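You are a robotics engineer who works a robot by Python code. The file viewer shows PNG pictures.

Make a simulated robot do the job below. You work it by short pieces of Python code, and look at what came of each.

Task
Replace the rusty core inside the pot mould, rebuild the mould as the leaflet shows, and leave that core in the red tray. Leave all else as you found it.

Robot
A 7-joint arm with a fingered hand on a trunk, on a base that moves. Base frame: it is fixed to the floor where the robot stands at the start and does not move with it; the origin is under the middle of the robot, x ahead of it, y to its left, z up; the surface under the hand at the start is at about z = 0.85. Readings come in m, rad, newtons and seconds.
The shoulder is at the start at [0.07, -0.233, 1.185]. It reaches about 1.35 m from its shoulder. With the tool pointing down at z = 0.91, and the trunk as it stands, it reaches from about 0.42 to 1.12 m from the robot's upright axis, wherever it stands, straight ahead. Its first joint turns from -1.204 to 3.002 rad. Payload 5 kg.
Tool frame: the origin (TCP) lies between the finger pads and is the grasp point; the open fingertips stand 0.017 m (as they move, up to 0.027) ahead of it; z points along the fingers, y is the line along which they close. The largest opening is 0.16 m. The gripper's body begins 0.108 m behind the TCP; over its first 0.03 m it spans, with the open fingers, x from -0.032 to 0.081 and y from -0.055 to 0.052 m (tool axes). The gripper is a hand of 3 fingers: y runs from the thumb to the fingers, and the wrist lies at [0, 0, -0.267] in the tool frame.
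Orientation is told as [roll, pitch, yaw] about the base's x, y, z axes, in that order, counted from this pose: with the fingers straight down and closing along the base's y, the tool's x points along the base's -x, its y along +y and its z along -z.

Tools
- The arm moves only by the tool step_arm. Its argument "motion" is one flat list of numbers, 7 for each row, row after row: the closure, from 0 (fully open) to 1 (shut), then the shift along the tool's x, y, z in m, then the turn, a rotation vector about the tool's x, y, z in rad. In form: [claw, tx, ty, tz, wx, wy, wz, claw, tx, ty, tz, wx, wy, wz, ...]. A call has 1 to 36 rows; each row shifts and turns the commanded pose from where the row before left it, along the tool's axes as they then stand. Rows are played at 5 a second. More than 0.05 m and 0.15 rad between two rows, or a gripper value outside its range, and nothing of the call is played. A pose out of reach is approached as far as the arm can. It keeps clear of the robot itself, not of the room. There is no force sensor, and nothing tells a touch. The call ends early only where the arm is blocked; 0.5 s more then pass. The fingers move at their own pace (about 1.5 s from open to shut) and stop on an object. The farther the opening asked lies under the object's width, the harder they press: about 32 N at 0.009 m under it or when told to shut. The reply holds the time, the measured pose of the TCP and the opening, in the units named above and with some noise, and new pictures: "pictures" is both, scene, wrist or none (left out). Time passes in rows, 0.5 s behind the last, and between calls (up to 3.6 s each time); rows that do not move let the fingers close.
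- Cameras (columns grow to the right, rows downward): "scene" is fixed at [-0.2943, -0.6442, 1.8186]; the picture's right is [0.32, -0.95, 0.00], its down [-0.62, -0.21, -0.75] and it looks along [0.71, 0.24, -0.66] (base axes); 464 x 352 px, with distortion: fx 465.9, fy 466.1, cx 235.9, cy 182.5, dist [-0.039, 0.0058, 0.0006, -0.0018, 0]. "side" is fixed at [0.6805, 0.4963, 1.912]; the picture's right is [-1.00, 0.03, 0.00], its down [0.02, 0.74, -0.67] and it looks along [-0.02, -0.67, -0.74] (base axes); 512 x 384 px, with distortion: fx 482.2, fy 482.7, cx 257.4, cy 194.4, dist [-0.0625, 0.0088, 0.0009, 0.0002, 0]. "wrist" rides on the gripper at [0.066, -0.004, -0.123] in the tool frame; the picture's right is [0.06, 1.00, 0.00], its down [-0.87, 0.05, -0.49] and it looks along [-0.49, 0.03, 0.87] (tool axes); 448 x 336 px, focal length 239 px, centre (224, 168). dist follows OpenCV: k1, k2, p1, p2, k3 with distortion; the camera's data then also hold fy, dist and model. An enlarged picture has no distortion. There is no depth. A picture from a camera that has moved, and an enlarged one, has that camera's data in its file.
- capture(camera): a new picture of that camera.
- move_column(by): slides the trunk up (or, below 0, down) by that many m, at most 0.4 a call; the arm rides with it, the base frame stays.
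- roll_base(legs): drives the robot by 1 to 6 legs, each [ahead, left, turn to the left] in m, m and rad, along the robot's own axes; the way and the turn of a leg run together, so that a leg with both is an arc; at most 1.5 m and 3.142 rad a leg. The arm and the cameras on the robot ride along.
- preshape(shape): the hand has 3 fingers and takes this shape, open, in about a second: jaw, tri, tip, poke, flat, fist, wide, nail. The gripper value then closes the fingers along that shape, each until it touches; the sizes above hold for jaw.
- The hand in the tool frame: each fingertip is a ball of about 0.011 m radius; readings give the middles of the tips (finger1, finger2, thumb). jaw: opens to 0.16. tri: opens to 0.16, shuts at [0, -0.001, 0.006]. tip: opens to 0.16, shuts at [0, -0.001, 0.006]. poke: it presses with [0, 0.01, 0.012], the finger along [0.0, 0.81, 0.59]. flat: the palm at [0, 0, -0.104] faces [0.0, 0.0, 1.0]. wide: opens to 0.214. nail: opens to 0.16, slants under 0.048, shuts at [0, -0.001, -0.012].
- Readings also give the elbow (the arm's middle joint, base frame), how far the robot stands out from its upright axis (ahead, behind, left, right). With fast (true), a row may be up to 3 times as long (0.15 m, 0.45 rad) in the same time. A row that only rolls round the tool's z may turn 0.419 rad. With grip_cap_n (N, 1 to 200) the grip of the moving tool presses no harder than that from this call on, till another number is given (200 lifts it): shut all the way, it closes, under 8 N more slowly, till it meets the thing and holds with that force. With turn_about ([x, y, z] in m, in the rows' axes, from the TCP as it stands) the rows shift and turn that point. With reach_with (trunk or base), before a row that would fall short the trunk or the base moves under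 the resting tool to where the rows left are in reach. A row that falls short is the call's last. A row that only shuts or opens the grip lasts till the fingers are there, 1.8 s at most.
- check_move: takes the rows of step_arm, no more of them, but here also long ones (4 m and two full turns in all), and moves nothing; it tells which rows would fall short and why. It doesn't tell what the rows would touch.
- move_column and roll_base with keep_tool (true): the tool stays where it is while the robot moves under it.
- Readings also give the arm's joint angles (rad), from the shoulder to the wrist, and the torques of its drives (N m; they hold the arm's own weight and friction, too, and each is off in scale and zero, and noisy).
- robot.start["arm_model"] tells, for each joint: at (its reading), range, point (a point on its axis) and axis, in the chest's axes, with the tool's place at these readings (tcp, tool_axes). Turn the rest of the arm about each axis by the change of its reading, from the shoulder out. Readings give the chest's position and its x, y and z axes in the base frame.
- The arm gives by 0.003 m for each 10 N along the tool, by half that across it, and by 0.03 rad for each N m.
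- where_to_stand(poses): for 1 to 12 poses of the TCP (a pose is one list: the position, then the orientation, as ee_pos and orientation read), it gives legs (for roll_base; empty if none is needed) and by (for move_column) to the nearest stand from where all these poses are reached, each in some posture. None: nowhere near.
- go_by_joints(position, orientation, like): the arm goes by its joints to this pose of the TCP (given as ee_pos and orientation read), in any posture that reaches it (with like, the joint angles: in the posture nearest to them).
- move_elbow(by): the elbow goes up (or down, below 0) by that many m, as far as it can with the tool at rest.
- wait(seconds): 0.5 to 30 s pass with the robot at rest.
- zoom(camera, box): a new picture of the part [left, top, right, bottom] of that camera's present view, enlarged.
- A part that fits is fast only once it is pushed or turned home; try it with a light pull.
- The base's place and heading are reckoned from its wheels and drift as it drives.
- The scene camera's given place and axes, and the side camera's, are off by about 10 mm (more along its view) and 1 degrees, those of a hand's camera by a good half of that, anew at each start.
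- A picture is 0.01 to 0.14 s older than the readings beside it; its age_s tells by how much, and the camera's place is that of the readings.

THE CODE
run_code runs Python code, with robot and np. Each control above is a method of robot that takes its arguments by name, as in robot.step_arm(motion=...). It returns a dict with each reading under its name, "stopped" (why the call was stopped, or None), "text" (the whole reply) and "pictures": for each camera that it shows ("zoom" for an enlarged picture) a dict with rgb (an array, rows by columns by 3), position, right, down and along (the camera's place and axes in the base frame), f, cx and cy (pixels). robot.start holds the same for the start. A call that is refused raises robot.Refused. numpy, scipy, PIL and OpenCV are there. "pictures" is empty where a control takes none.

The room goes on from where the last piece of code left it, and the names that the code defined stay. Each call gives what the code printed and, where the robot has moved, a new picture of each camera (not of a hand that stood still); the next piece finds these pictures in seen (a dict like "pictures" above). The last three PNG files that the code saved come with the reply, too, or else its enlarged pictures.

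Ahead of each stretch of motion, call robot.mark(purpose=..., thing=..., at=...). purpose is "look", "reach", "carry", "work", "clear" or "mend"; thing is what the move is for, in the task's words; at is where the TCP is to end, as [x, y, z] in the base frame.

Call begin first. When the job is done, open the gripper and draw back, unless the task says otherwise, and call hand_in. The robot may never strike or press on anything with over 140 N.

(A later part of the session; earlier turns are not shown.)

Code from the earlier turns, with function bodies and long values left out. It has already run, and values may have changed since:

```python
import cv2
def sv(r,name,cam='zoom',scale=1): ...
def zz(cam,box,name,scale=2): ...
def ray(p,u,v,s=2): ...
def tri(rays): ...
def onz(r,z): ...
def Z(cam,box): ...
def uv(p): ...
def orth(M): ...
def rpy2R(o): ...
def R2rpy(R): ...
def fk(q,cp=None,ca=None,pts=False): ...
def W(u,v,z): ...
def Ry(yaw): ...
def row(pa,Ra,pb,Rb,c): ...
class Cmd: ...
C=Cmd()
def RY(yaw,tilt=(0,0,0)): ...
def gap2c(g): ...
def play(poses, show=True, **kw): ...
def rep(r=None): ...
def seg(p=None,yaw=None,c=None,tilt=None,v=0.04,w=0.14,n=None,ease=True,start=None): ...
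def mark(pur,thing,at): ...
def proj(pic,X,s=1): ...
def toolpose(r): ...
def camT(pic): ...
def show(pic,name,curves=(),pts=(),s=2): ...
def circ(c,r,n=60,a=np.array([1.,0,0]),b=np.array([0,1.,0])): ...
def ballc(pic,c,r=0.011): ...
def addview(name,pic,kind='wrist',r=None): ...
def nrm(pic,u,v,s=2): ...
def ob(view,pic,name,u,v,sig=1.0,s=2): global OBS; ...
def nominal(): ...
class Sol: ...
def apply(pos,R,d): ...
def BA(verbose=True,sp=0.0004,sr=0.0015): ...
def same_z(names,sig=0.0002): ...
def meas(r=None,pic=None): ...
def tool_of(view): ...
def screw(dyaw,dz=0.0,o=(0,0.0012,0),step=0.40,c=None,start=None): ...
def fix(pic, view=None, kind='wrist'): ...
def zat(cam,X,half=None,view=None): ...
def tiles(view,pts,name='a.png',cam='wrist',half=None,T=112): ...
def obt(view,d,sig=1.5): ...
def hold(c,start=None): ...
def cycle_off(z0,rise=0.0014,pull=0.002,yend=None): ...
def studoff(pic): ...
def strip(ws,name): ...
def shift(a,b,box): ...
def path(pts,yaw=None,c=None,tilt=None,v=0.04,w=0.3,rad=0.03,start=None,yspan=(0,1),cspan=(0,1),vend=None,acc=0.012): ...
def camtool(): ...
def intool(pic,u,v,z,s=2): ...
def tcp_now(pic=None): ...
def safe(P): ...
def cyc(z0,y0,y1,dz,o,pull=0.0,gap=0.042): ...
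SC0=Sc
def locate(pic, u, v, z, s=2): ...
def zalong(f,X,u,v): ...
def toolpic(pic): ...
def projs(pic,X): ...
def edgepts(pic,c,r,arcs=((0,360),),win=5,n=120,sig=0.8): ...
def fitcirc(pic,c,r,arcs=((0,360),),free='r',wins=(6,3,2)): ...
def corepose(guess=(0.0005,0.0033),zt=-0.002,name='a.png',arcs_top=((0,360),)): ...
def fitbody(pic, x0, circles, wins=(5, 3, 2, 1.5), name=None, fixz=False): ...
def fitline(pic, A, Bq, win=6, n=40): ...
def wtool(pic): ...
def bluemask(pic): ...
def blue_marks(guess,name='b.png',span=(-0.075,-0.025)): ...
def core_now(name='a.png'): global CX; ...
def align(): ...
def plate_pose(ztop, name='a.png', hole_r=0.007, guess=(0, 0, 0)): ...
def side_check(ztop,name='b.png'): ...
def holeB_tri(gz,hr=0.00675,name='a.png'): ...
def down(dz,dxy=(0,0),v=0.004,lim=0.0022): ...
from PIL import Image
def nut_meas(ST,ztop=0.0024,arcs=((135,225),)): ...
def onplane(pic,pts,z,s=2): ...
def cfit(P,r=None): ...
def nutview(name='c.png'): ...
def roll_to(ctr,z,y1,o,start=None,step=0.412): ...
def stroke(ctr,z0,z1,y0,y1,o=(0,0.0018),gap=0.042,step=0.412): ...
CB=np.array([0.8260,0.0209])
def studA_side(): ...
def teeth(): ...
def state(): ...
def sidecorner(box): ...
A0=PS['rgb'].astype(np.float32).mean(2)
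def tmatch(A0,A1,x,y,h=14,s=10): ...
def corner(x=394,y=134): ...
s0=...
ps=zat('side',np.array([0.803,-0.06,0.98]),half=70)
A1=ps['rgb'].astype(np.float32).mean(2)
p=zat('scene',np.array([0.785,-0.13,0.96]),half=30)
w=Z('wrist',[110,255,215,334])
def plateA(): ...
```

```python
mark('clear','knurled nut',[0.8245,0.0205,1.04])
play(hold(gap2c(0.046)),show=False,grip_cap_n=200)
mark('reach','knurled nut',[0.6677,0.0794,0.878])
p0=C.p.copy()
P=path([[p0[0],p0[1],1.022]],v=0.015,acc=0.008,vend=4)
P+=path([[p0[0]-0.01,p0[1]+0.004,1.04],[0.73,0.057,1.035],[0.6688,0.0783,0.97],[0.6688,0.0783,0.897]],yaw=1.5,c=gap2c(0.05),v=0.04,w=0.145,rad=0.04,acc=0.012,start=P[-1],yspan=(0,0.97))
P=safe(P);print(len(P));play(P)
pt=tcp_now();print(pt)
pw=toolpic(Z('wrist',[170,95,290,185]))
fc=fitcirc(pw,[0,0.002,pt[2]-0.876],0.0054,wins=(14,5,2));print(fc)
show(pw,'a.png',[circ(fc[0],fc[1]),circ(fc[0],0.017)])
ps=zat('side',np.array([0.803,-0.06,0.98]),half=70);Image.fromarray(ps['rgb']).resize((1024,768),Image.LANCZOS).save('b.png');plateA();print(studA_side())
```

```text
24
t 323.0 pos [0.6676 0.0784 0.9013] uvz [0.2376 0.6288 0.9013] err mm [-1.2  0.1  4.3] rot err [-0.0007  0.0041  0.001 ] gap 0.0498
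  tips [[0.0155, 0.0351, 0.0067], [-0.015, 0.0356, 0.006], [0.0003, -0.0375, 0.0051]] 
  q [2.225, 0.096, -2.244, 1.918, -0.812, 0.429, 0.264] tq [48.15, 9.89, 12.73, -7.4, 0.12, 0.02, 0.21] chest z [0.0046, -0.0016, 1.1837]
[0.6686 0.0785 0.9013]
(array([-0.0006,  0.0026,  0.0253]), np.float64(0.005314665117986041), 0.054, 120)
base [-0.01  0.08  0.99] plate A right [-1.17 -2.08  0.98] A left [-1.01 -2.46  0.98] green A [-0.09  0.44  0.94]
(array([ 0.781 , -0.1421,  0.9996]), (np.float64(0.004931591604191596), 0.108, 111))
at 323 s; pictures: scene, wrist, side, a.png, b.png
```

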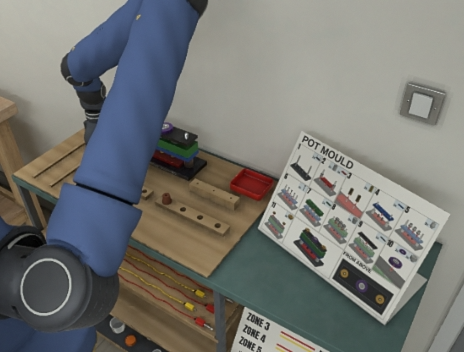

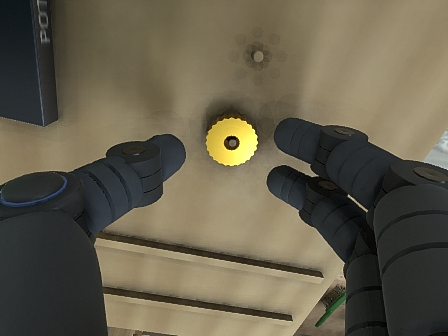

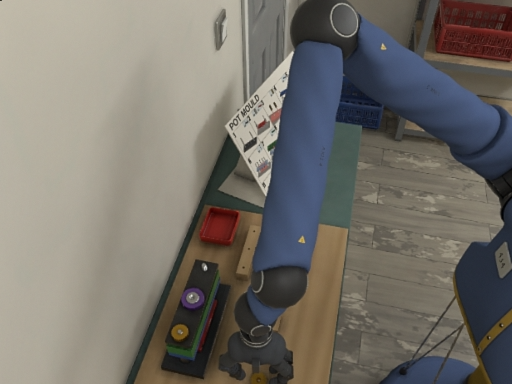

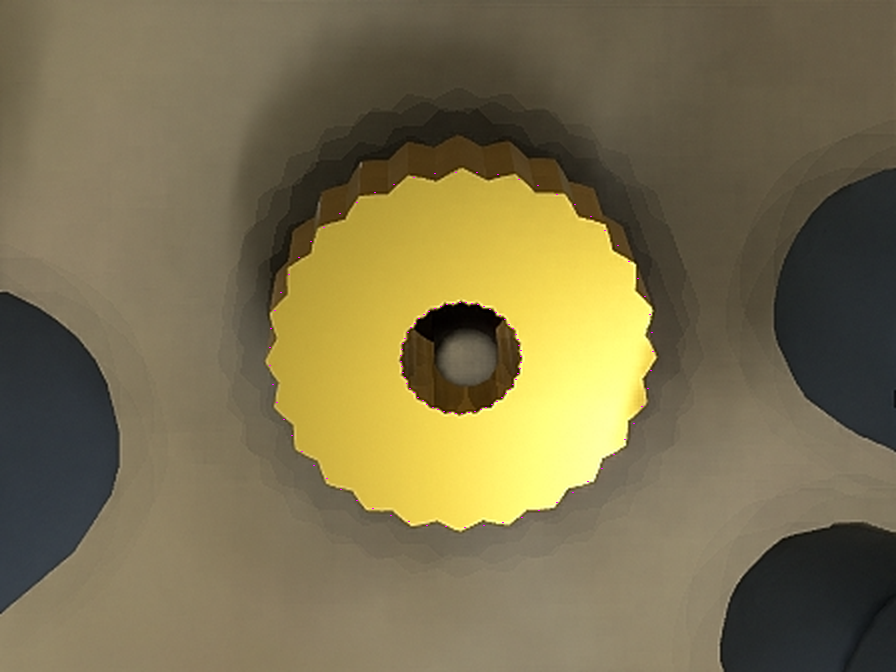

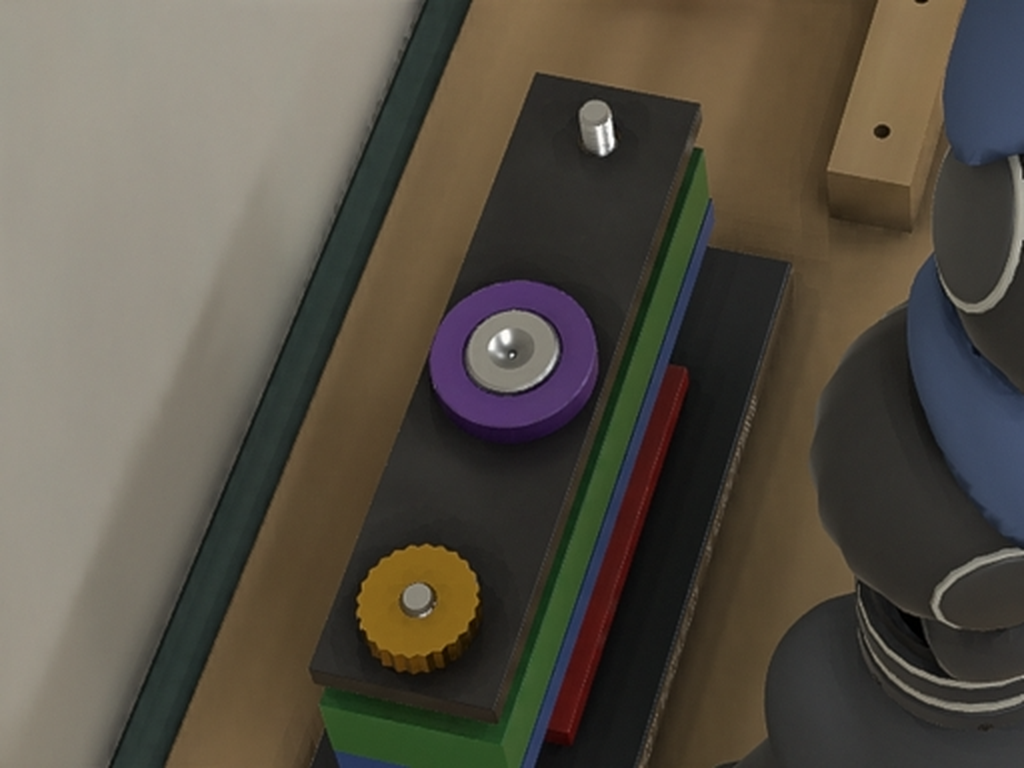

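```python
p=zat('scene',np.array([0.795,-0.09,0.96]),half=36);Image.fromarray(p['rgb']).resize((928,704),Image.LANCZOS).save('c.png')
for n in ['SC0','SC1','SC2','SC3','SC4','C1','C2','C3','S1','S2','S3','S4','S1b']:
    q=globals()[n];print(n,q['f'],q['cx'],q['cy'],q['rgb'].shape)
ps=zat('side',np.array([0.8246,0.0217,0.995]),half=22);Image.fromarray(ps['rgb']).resize((1024,768),Image.LANCZOS).save('b.png')
im=Image.new('RGB',(464*3,352*2))
for k,n in enumerate(['SC0','C1','C2','C3','S1','S2']): im.paste(Image.fromarray(globals()[n]['rgb']).resize((464,352)),(464*(k%3),352*(k//3)))
im.save('a.png')
```

```text
SC0 2056.7 523.3 365.2 (354, 464, 3)
SC1 2195.8 519.2 365.9 (354, 464, 3)
SC2 2352.2 539.7 366.8 (354, 464, 3)
SC3 5390.4 1052.5 704.4 (354, 464, 3)
SC4 2352.2 539.7 366.8 (354, 464, 3)
C1 2349.4 615.2 417.2 (354, 464, 3)
C2 1022.4 532.4 227.2 (354, 464, 3)
C3 2024.6 -586.4 540.0 (354, 464, 3)
S1 1361.8 419.9 -157.1 (384, 512, 3)
S2 1472.9 217.2 -63.0 (384, 512, 3)
S3 1514.1 247.7 617.7 (384, 512, 3)
S4 896.0 279.6 26.9 (384, 512, 3)
S1b 1361.8 419.9 -157.1 (384, 512, 3)
at 323 s; pictures: c.png, b.png, a.png
```

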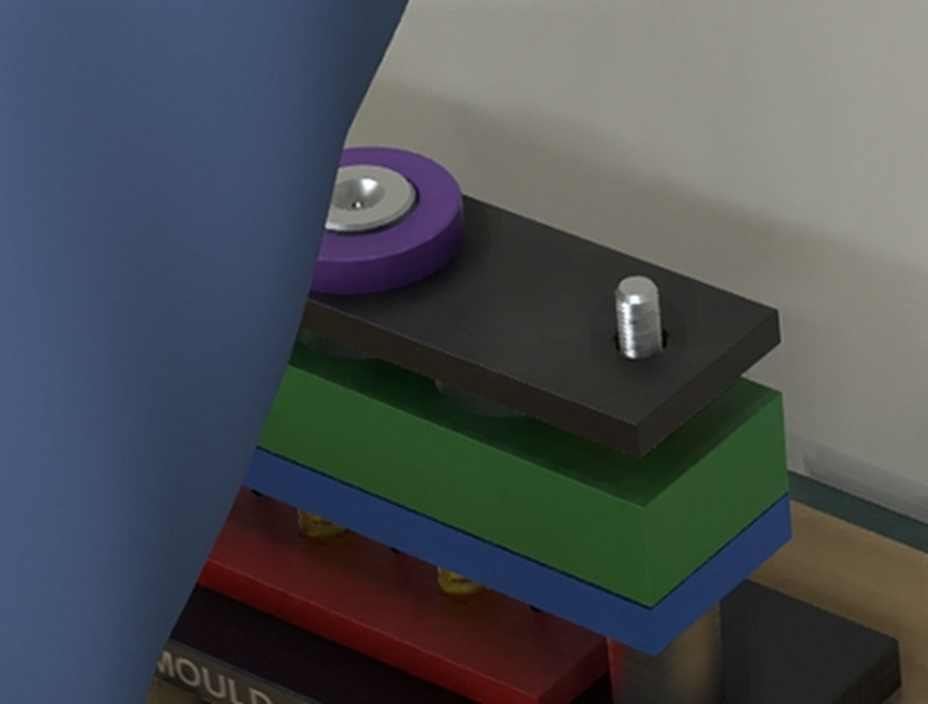

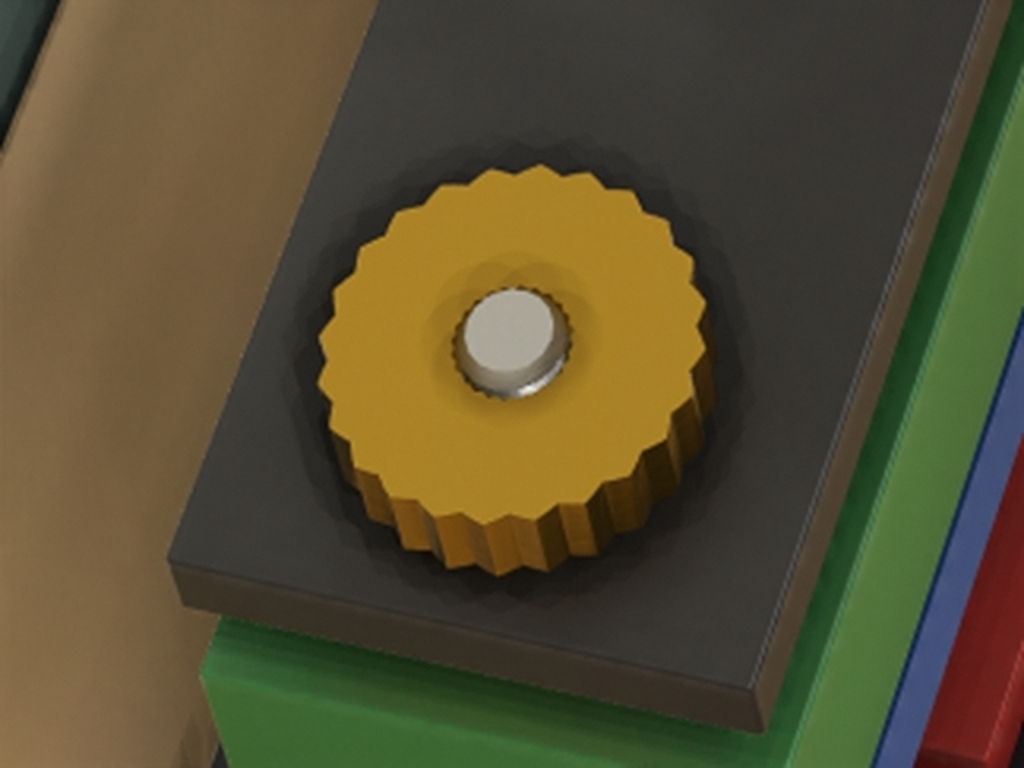

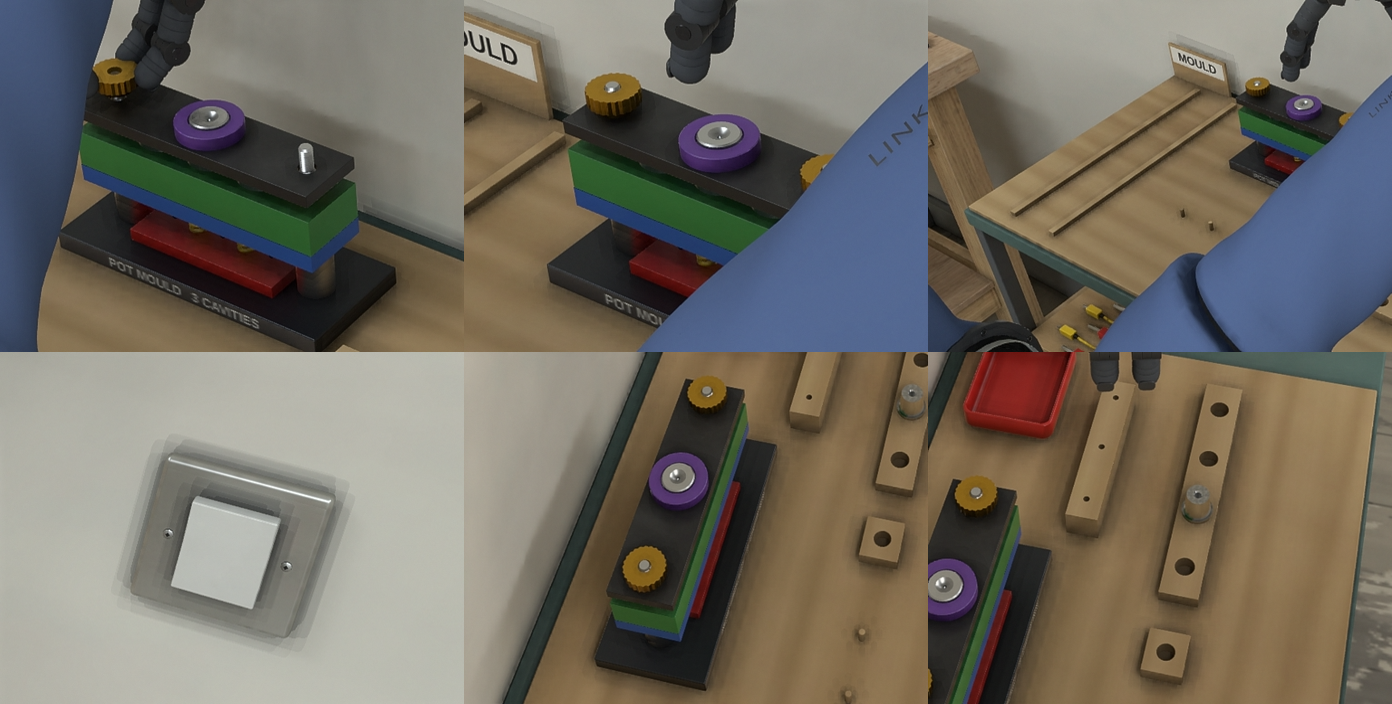

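```python
def warp_to(src,dst):
    k=dst['f']/src['f'];M=np.array([[k,0,dst['cx']-k*src['cx']],[0,k,dst['cy']-k*src['cy']]]);return cv2.warpAffine(src['rgb'],M,dst['rgb'].shape[1::-1],flags=cv2.INTER_CUBIC)
def liftA(save=True):
    p=zat('scene',np.array([0.785,-0.13,0.96]),half=39);ref=warp_to(SC0,p)
    G0=ref.astype(np.float32).mean(2);G1=p['rgb'].astype(np.float32).mean(2)
    k=p['f']/SC0['f'];out={}
    for n,(x,y) in dict(far=(353,162),near=(305,200),greenfar=(356,183),blue=(314,260),bluefar=(358,224)).items():
        X=int(round((x-SC0['cx'])*k+p['cx']));Y=int(round((y*354/352-SC0['cy'])*k+p['cy']))
        try: out[n]=tmatch(G0,G1,X,Y,h=9,s=10)
        except Exception as e: out[n]=None
    print(out,'px/mm vertical',round(p['f']/1.46*0.81/1000,2))
    if save:
        im=Image.new('RGB',(928,354));im.paste(Image.fromarray(ref),(0,0));im.paste(Image.fromarray(p['rgb']),(464,0));im.resize((1392,531),Image.LANCZOS).save('a.png')
liftA()
```

```text
{'far': array([ 0.36, -2.9 ,  0.99]), 'near': array([-0.08, -3.42,  0.87]), 'greenfar': array([0.09, 0.79, 0.98]), 'blue': array([-5.69,  4.01,  0.35]), 'bluefar': array([ 0.02, -0.06,  0.85])} px/mm vertical 1.53
at 323 s; pictures: a.png
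```

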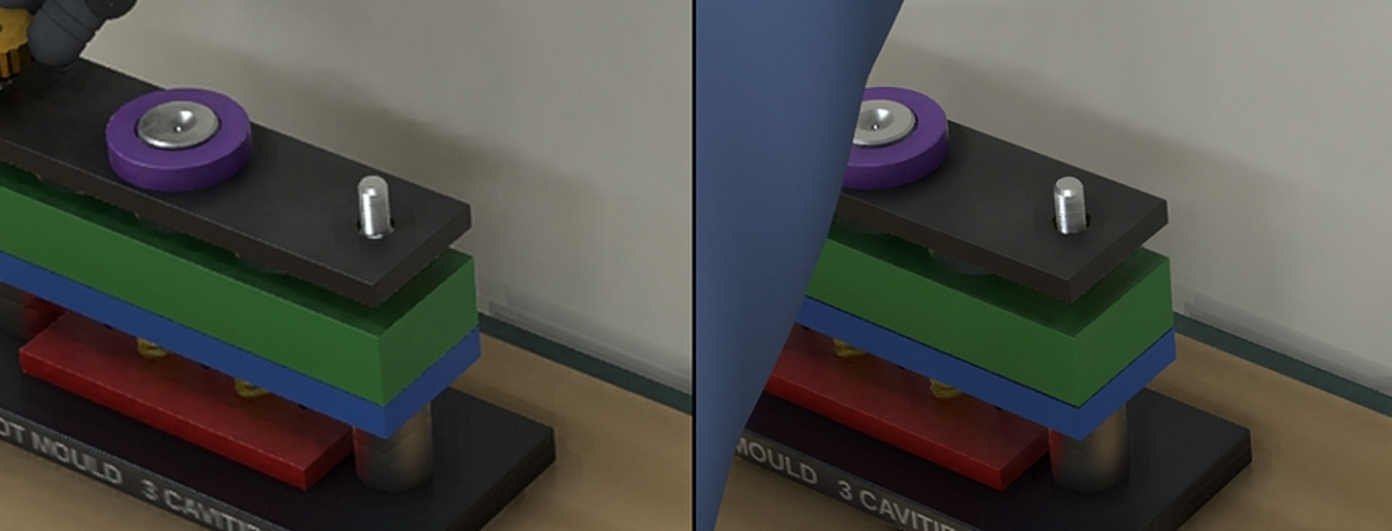

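```python
mark('reach','knurled nut',[0.668,0.079,0.878])
P=path([C.p+np.array([-0.0006,0.0,-0.0233])],v=0.010,acc=0.005,c=gap2c(0.043))
play(P)
pt=tcp_now();print(pt)
pw=toolpic(Z('wrist',[170,115,290,205]))
fc=fitcirc(pw,[0,0.002,pt[2]-0.876],0.0054,wins=(14,5,2));print(fc)
if abs(pt[2]-0.878)<0.0012 and np.linalg.norm(fc[0][:2]-[0,0.0018])<0.003:
    play(hold(1.0))
    pt=tcp_now();print(pt)
    pw=toolpic(Z('wrist',[170,115,290,205]))
    fc=fitcirc(pw,[0,0.002,pt[2]-0.876],0.0054,wins=(14,5,2));print(fc)
show(pw,'a.png',[circ(fc[0],fc[1]),circ(fc[0],0.017)]);
```

```text
t 324.3 pos [0.668  0.0789 0.878 ] uvz [0.2382 0.6291 0.878 ] err mm [-0.2  0.6  4.3] rot err [-0.0009  0.0021 -0.003 ] gap 0.0422
  tips [[0.0139, 0.0318, 0.0061], [-0.0149, 0.0322, 0.0055], [-0.0002, -0.0334, 0.0044]] 
  q [2.19, 0.089, -2.253, 1.915, -0.806, 0.394, 0.264] tq [46.97, 9.76, 12.33, -5.87, 0.05, 0.25, 0.28] chest z [0.0047, -0.0019, 1.1837]
[0.6688 0.0792 0.8779]
(array([-0.0015,  0.0035,  0.0019]), np.float64(0.005349568488637562), 0.081, 120)
t 325.6 pos [0.668  0.0788 0.8776] uvz [0.2381 0.6291 0.8776] err mm [-0.2  0.5  3.9] rot err [-0.0009  0.0021 -0.003 ] gap 0.0256
  tips [[0.0151, 0.0222, 0.0061], [-0.0151, 0.0234, 0.0053], [-0.0006, -0.021, 0.0034]] 
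  q [2.19, 0.089, -2.253, 1.915, -0.806, 0.393, 0.264] tq [48.6, 8.71, 13.08, -7.03, 0.02, 0.03, 0.27] chest z [0.0047, -0.0019, 1.1837]
[0.6688 0.0791 0.8775]
(array([0.    , 0.0029, 0.0015]), np.float64(0.004532474118801853), 0.065, 40)
at 326 s; pictures: scene, wrist, side, a.png
```

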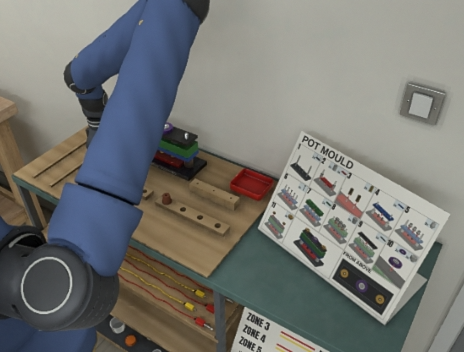

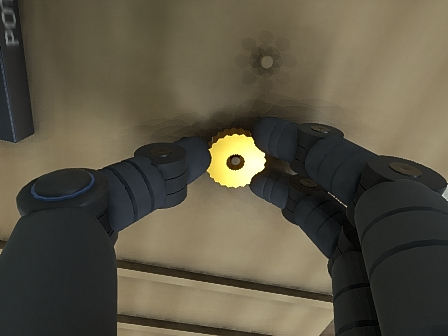

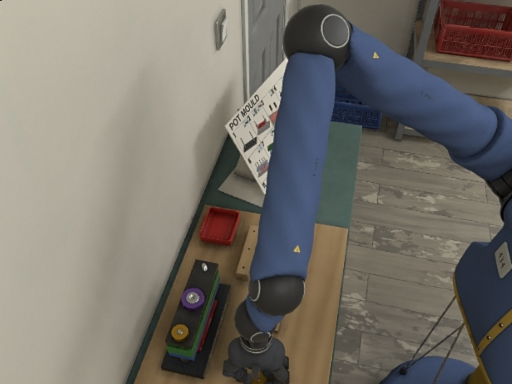

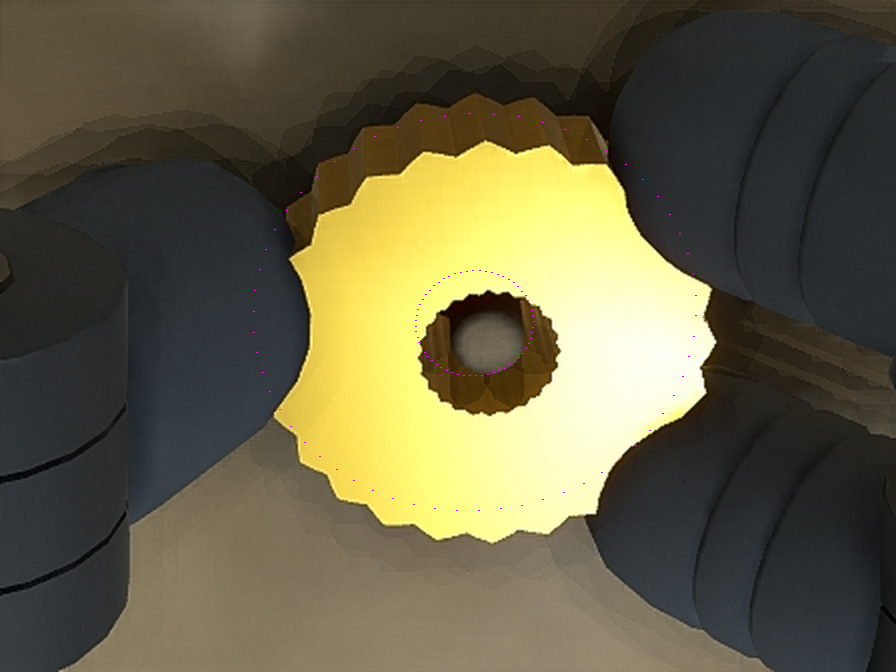

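```python
fc=fitcirc(pw,[-0.0025,0.004,0.0015],0.0054,wins=(8,4,2));print(fc)
oN=np.array([fc[0][0],fc[0][1],0.0])
SA2=np.array([0.7810,-0.1420,1.0006])
tc=SA2+np.array([0.0,0.0003,0])-Ry(4.05)@oN;print(tc)
mark('carry','knurled nut',[tc[0],tc[1],1.006])
cm=tc+np.array([0.0010,-0.0010,0])
p0=C.p.copy()
P=path([[p0[0],p0[1],0.91]],v=0.015,acc=0.008,vend=4)
P+=path([[p0[0]+0.005,p0[1]-0.02,1.0],[0.71,-0.04,1.05],[cm[0],cm[1],1.05],[cm[0],cm[1],1.0200]],yaw=4.05,v=0.04,w=0.145,rad=0.04,acc=0.012,start=P[-1],yspan=(0,0.97))
P=safe(P);print(len(P));play(P)
def nut_meas(ST,g,arcs=((135,225),)):
    pt=tcp_now()
    w0=Z('wrist',[190,125,280,192.5]);pw=toolpic(w0)
    fc=fitcirc(pw,g,0.0054,wins=(18,5,2))
    fb=fitcirc(pw,fc[0]+[0,0,0.016],0.0054,arcs=arcs,free=None,wins=(10,4,2))
    im=Image.new('RGB',(1920,768));im.paste(show(pw,None,[circ(fc[0],fc[1]),circ(fb[0],0.0054),circ(fc[0]+[0,0,0.010],0.017)]),(0,0))
    p2,R2=wtool(fix(w0));top=pt+R2@fc[0];bot=pt+R2@fb[0]
    ps=zat('side',top,half=43);hs=fitcirc(ps,top,0.0054,wins=(8,4,2))
    im.paste(show(ps,None,[circ(hs[0],hs[1]),circ(ST,0.005)]),(896,0));im.resize((1440,576)).save('a.png')
    print('top in tool',fc,'\nbottom-top in tool mm',np.round((fb[0]-fc[0])*1000,2),fb[2:],'world',np.round((bot-top)*1000,2))
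    print('hand: top',top,'side: top',hs)
    print('stud - nut bottom: hand',np.round((ST-bot)*1000,1),'side',np.round((ST-hs[0]-(bot-top))*1000,1))
    return fc[0],top,bot,hs[0]
NM=nut_meas(SA2,fc[0])
```

```text
(array([-0.0025,  0.0042,  0.0015]), np.float64(0.005360816015441277), 0.081, 118)
[ 0.7792 -0.1371  1.0006]
28
t 331.7 pos [ 0.7794 -0.1379  1.0246] uvz [0.0548 0.7896 1.0246] err mm [-0.8  0.2  4.6] rot err [ 0.0018 -0.0026  0.0012] gap 0.0253
  tips [[0.0148, 0.0209, 0.0059], [-0.0155, 0.0234, 0.0057], [-0.0002, -0.0213, 0.0043]] 
  q [2.325, 0.4, -2.309, 1.775, -1.047, 0.583, -2.779] tq [48.05, -1.51, 13.96, -9.91, 0.17, -0.15, 0.28] chest z [0.0047, -0.0029, 1.1845]
top in tool (array([-0.0027,  0.004 ,  0.0015]), np.float64(0.00541824940862777), 0.067, 110) 
bottom-top in tool mm [ 0.12 -0.71 16.  ] (0.006, 26) world [ -0.43   0.53 -16.  ]
hand: top [ 0.7813 -0.1424  1.0222] side: top (array([ 0.7824, -0.1431,  1.0222]), np.float64(0.005252691816414151), 0.094, 120)
stud - nut bottom: hand [ 0.1 -0.2 -5.6] side [-0.9  0.6 -5.6]
at 332 s; pictures: scene, wrist, side, a.png
```

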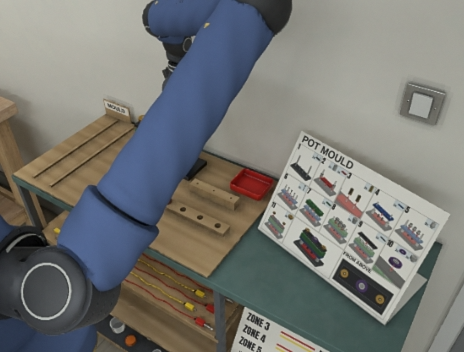

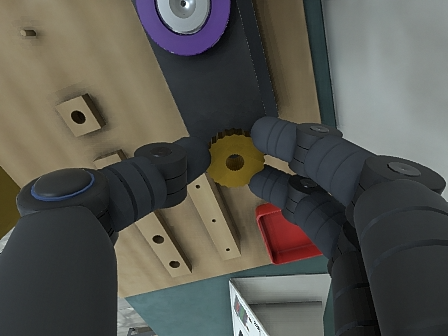

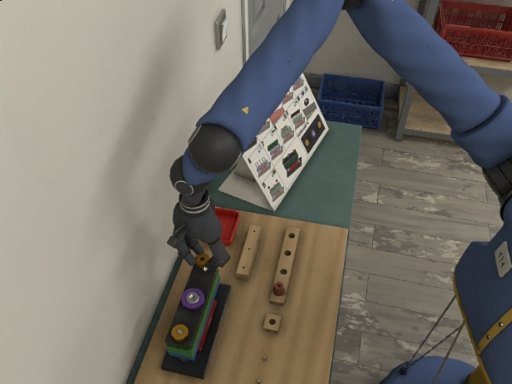

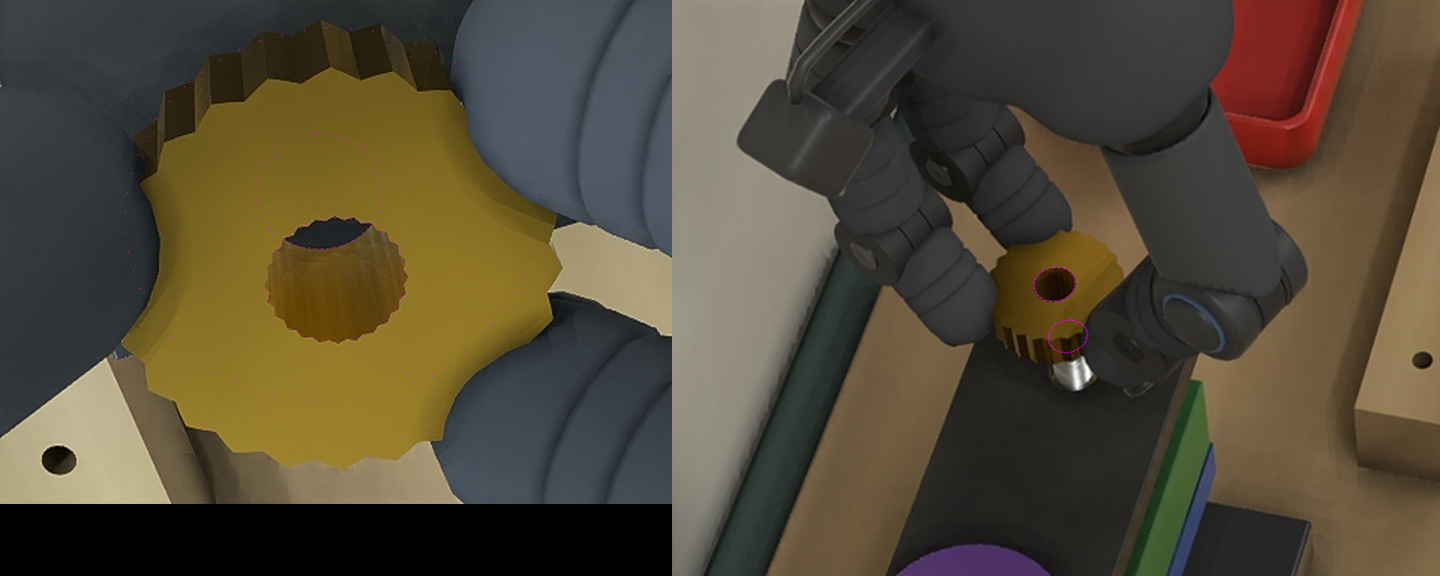

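```python
ok=down(0.0058,dxy=(-0.0007,0.0),v=0.0025,lim=0.0015)
NM=nut_meas(SA2,NM[0])
w0=Z('wrist',[223,149,247,167]);pwb=toolpic(w0)
Image.fromarray(np.clip((pwb['rgb']/255.)**0.6*255,0,255).astype(np.uint8)).resize((896,672),Image.LANCZOS).save('b.png')
```

```text
t 332.4 pos [ 0.7792 -0.1379  1.0203] uvz [0.0547 0.7894 1.0203] err mm [-0.3  0.2  6.1] rot err [ 0.0018 -0.0026  0.0012] gap 0.0253
  tips [[0.0148, 0.0209, 0.0059], [-0.0155, 0.0234, 0.0057], [-0.0002, -0.0213, 0.0043]] 
  q [2.32, 0.401, -2.307, 1.78, -1.045, 0.576, -2.773] tq [49.88, -0.67, 13.48, -9.3, 0.17, -0.14, 0.27] chest z [0.0049, -0.0029, 1.1844]
moved 3.7 of 5.8 False
top in tool (array([-0.0027,  0.004 ,  0.0015]), np.float64(0.005430025269187843), 0.065, 112) 
bottom-top in tool mm [ 0.13 -0.7  16.  ] (0.025, 26) world [ -0.44   0.52 -16.  ]
hand: top [ 0.7809 -0.142   1.0185] side: top (array([ 0.781 , -0.1421,  1.0185]), np.float64(0.005226908309447176), 0.094, 120)
stud - nut bottom: hand [ 0.5 -0.5 -1.9] side [ 0.4 -0.4 -1.9]
at 332 s; pictures: scene, wrist, side, a.png, b.png
```

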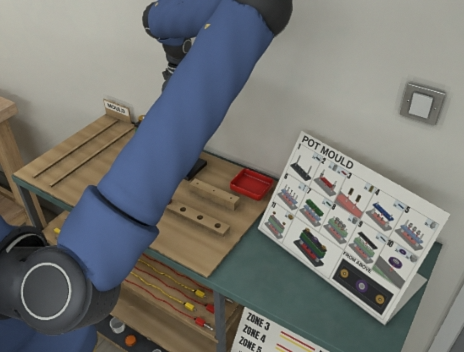

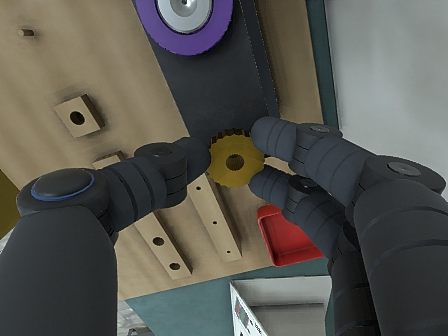

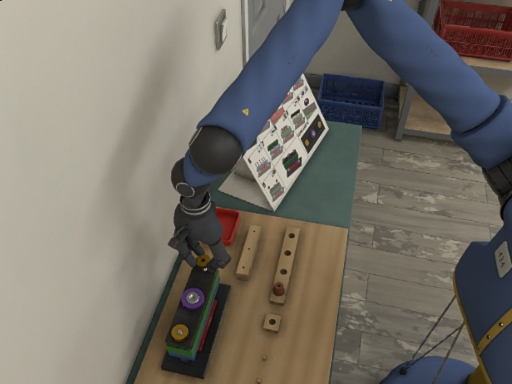

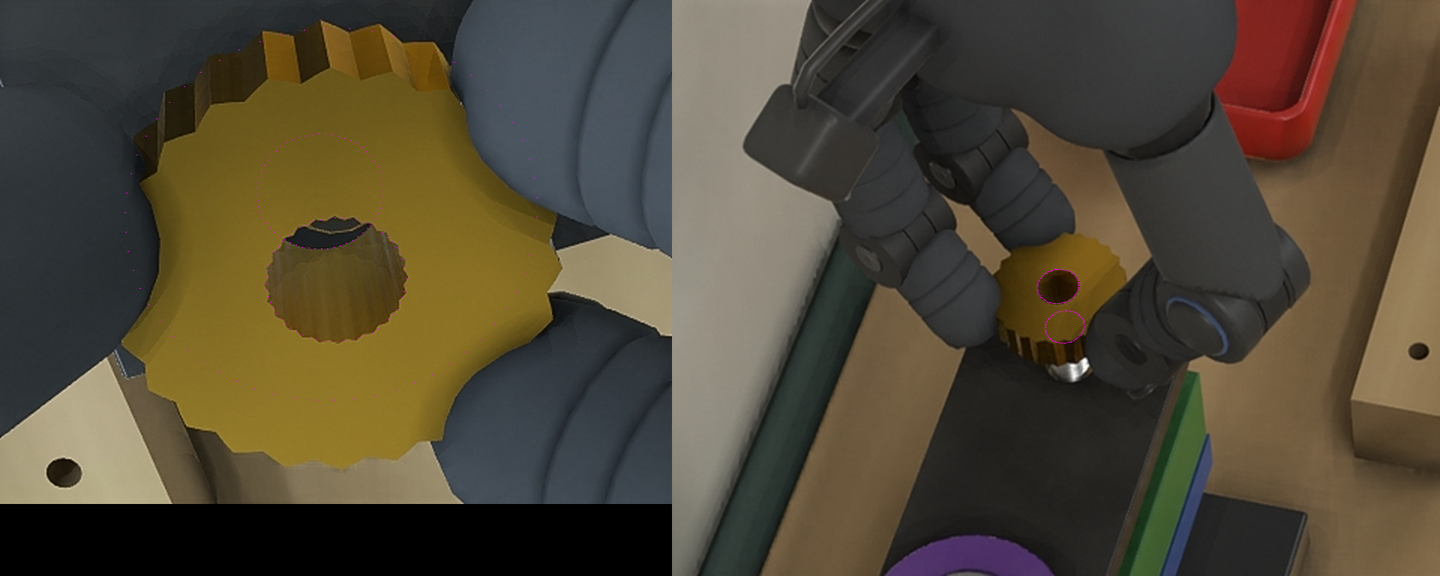

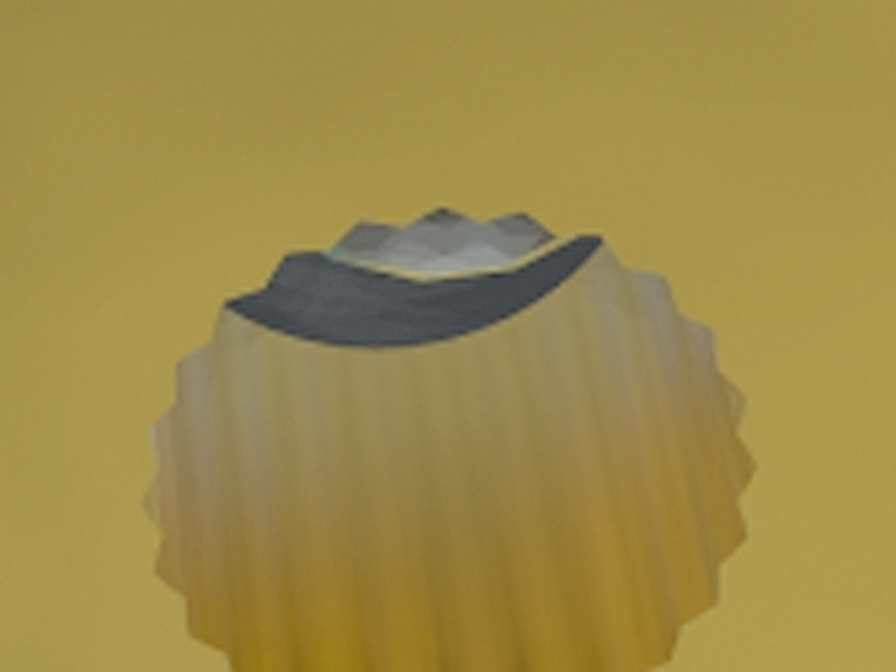

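```python
z0=tcp_now()[2]
d=np.array([0.0007,-0.0007,0])
play(path([C.p+d+[0,0,-0.0012],C.p+d+[0,0,-0.0065]],v=0.002,acc=0.003,rad=0.0005))
print('moved',z0-tcp_now()[2])
NM=nut_meas(SA2,NM[0])
nutview();
```

```text
t 333.5 pos [ 0.7797 -0.1392  1.0131] uvz [0.0536 0.7902 1.0131] err mm [-0.5 -0.4  5.4] rot err [-0.0011 -0.003   0.0012] gap 0.0253
  tips [[0.0148, 0.0209, 0.0059], [-0.0155, 0.0234, 0.0057], [-0.0009, -0.0224, 0.003]] 
  q [2.311, 0.403, -2.311, 1.78, -1.04, 0.567, -2.773] tq [48.11, -1.75, 14.65, -10.15, 0.52, -0.37, 0.22] chest z [0.0047, -0.003, 1.1845]
moved 0.007438999919722411
top in tool (array([-0.0028,  0.0039,  0.0015]), np.float64(0.00546194350938585), 0.075, 112) 
bottom-top in tool mm [-1.06 -0.59 16.  ] (0.076, 23) world [ -1.06  -0.45 -16.  ]
hand: top [ 0.7815 -0.1434  1.0111] side: top (array([ 0.7823, -0.1437,  1.0111]), np.float64(0.005242981607376429), 0.096, 120)
stud - nut bottom: hand [0.6 1.8 5.5] side [-0.2  2.1  5.5]
studoff (array([479.2554, 409.3364]), None)
at 334 s; pictures: scene, wrist, side, a.png, c.png
```

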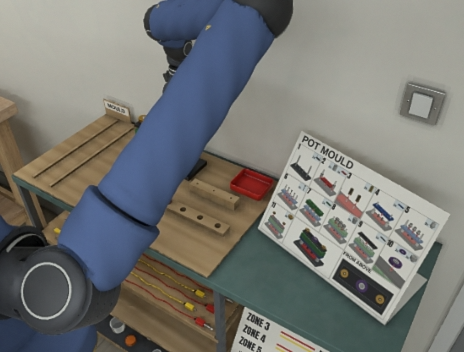

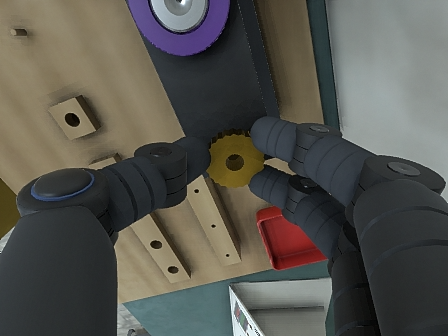

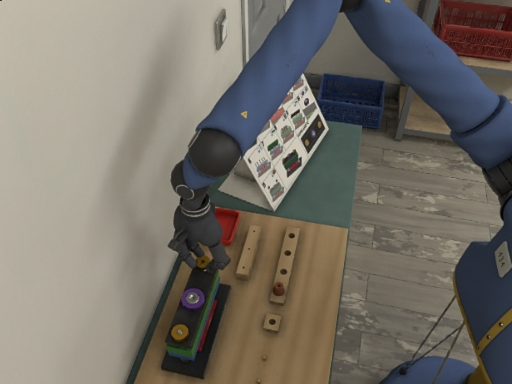

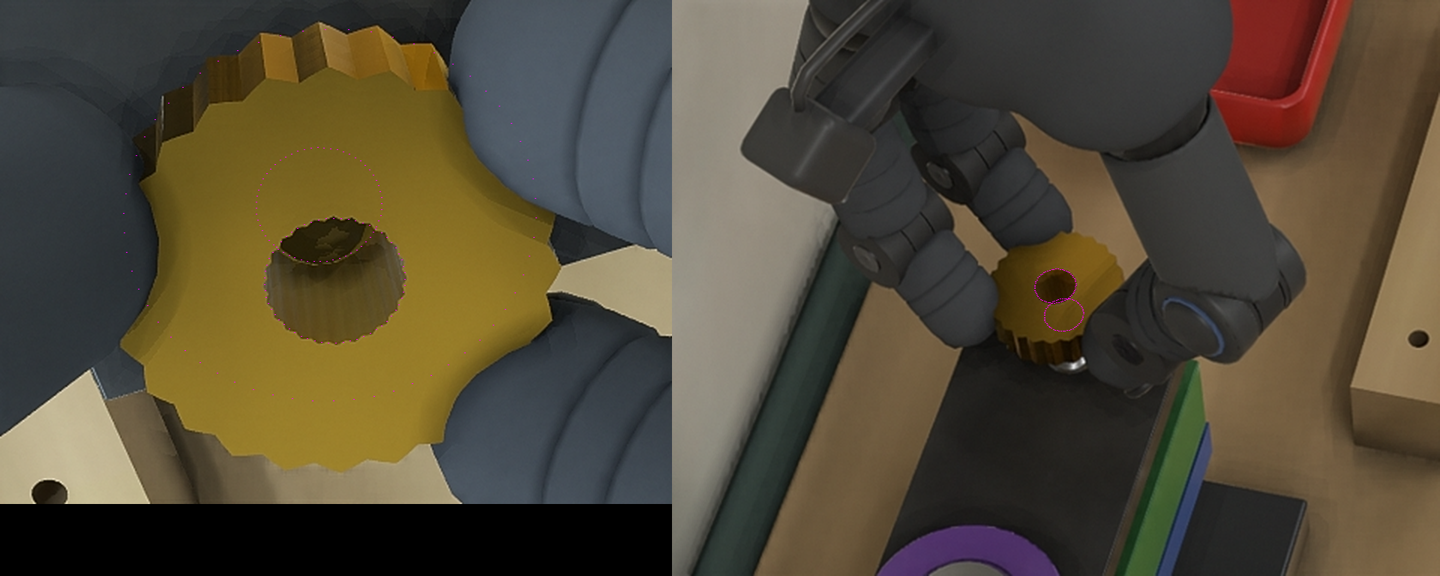

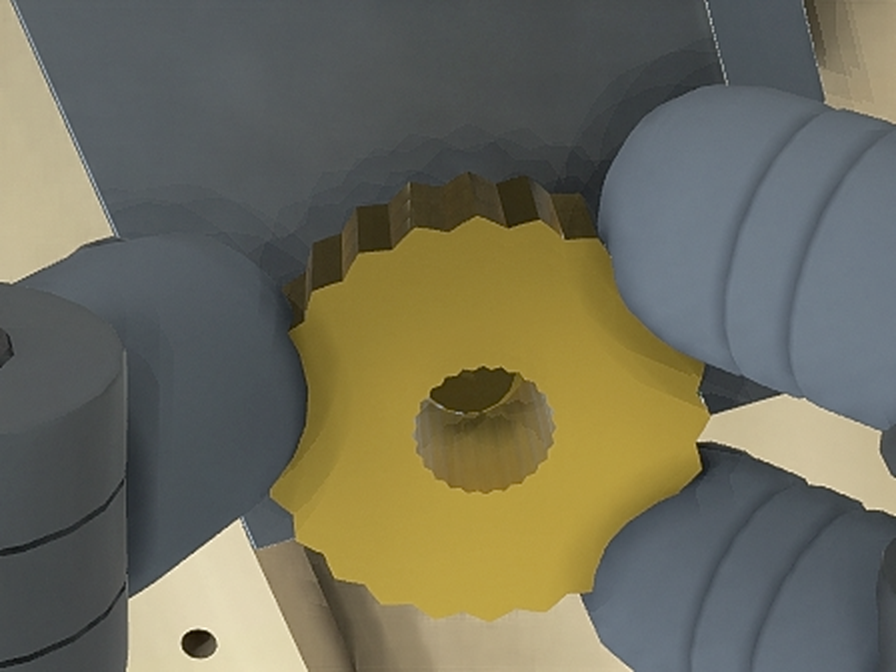

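```python
ok=down(0.0072,dxy=(-0.0002,0.0007),v=0.0025,lim=0.002)
print(tcp_now(),C.p+Ry(C.yaw)@np.array([-0.0027,0.0039,0]));nutview();
```

```text
t 334.5 pos [ 0.7789 -0.1405  1.0038] uvz [0.0521 0.7898 1.0038] err mm [-1.1 -2.4  3.3] rot err [-0.0011 -0.003   0.0012] gap 0.0246
  tips [[0.0148, 0.0209, 0.0059], [-0.0149, 0.0234, 0.0045], [-0.0009, -0.0224, 0.003]] 
  q [2.302, 0.403, -2.311, 1.784, -1.037, 0.557, -2.77] tq [50.96, -1.1, 14.69, -9.59, 0.74, -0.44, 0.21] chest z [0.0048, -0.0032, 1.1844]
moved 8.6 of 7.2 True
[ 0.7793 -0.1396  1.004 ] [ 0.7814 -0.1427  1.0005]
studoff (array([476.8, 427.6]), 6.6)
at 334 s; pictures: scene, wrist, side, c.png
```

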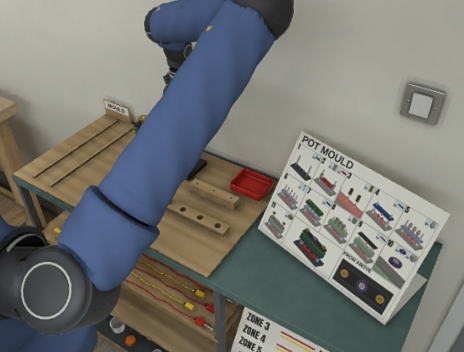

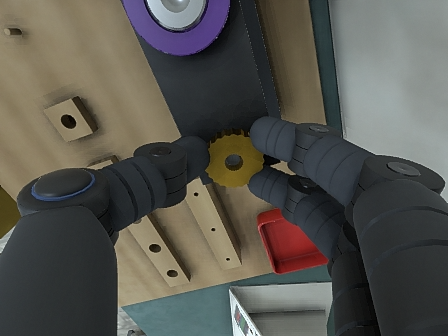

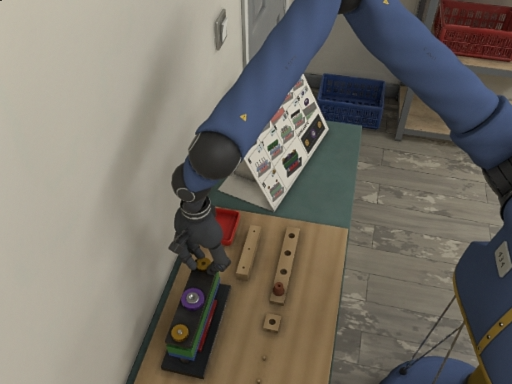

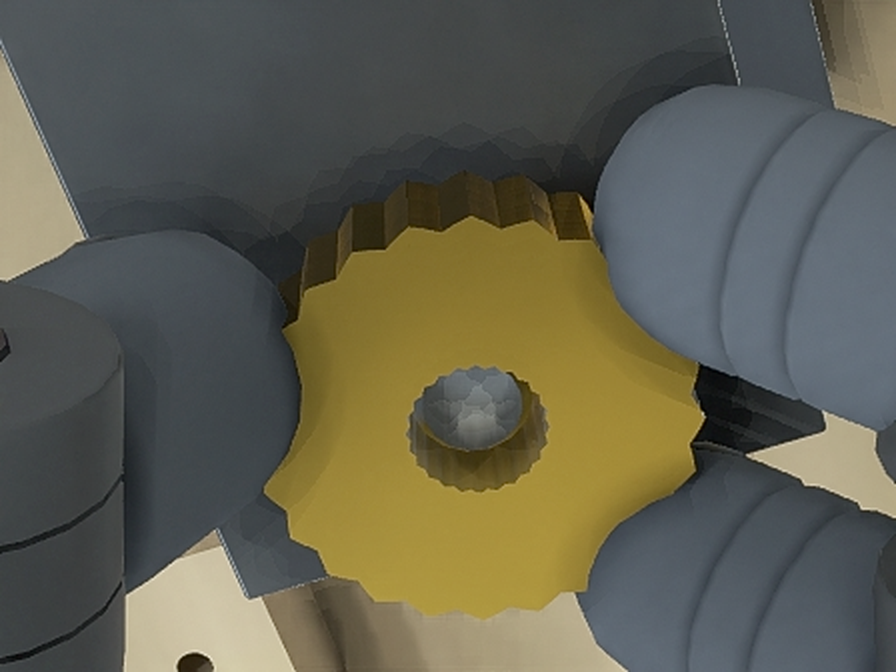

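```python
CA=np.array([0.7822,-0.1428])
mark('work','knurled nut',[0.781,-0.142,1.0])
P=roll_to(CA,0.9985,-1.35,(-0.0024,0.0033),step=0.35)
play(P);print(tcp_now());nutview();plateA()
```

```text
t 338.3 pos [ 0.7787 -0.1424  1.0032] uvz [0.0502 0.79   1.0032] err mm [ 0.2 -1.2  4.7] rot err [-0.0004  0.002   0.    ] gap 0.0244
  tips [[0.0152, 0.02, 0.004], [-0.0149, 0.0234, 0.0045], [-0.0009, -0.0224, 0.003]] 
  q [2.157, 0.494, -2.073, 1.759, -1.276, 0.459, 2.553] tq [48.5, 0.11, 14.17, -9.01, -0.29, -1.24, 0.15] chest z [0.0056, -0.0042, 1.184]
[ 0.7775 -0.1416  1.0032]
studoff (array([475.4, 432.3]), 27.7)
base [-0.03  0.35  0.96] plate A right [-8.62 10.    0.54] A left [-10.   -10.     0.63] green A [-0.24  0.85  0.96]
at 338 s; pictures: scene, wrist, side, c.png
```

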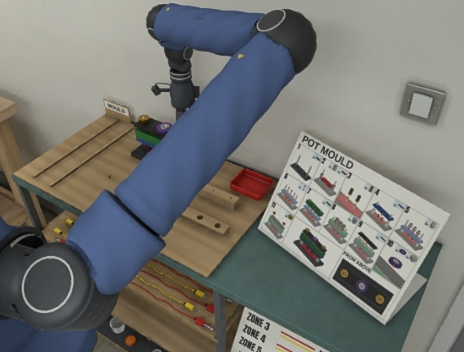

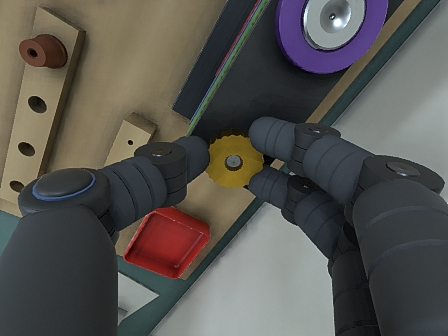

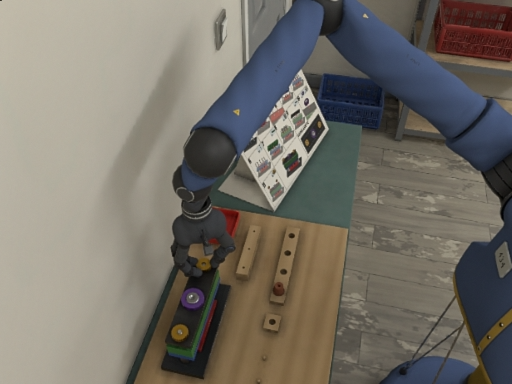

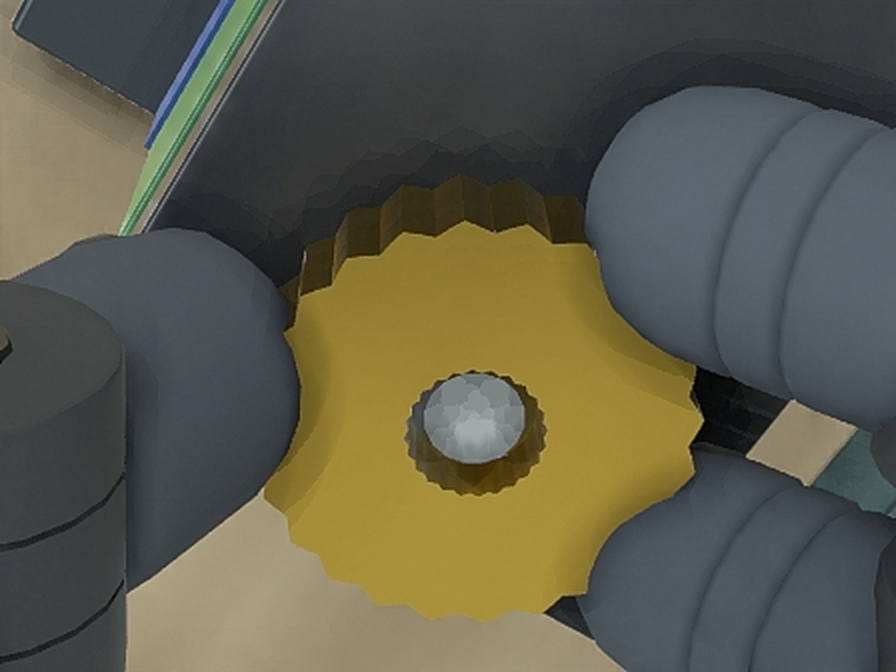

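```python
ims=[]
for z0,z1 in ((0.9998,0.9990),(0.9992,0.9986)):
    r=play(stroke(CA,z0,z1,4.05,-1.35));print(tcp_now());ims.append(nutview(None));print(corner())
    if r['stopped']: break
im=Image.new('RGB',(896,336));[im.paste(I_,(448*k,0)) for k,I_ in enumerate(ims)];im.resize((1344,504)).save('c.png')
```

```text
t 347.4 pos [ 0.7804 -0.1444  1.0024] uvz [0.0487 0.7922 1.0024] err mm [-0.  -1.2  3.4] rot err [ 0.0014 -0.0017 -0.01  ] gap 0.0247
  tips [[0.015, 0.0203, 0.0065], [-0.0149, 0.0197, 0.0058], [0.0, -0.0233, 0.0034]] 
  q [2.114, 0.513, -2.005, 1.747, -1.339, 0.428, 2.541] tq [52.09, -0.57, 15.82, -9.36, 0.3, -1.2, 0.26] chest z [0.0061, -0.0032, 1.1829]
[ 0.78   -0.1437  1.0023]
studoff (array([460.6, 397.9]), 38.2)
[-0.0001  0.0002]
t 356.6 pos [ 0.7804 -0.1433  1.0008] uvz [0.0498 0.7919 1.0008] err mm [-0.  -0.1  2.2] rot err [ 0.0022 -0.0005 -0.    ] gap 0.0242
  tips [[0.0152, 0.02, 0.0054], [-0.015, 0.0206, 0.0062], [0.0, -0.0233, 0.0034]] 
  q [2.112, 0.511, -2.007, 1.751, -1.333, 0.426, 2.536] tq [54.44, 0.82, 17.77, -8.14, -0.63, -0.24, 0.08] chest z [0.0063, -0.0031, 1.1851]
[ 0.7803 -0.1432  1.0007]
studoff (array([456.7, 411.8]), 44.7)
[-0.0006  0.    ]
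at 357 s; pictures: scene, wrist, side, c.png
```

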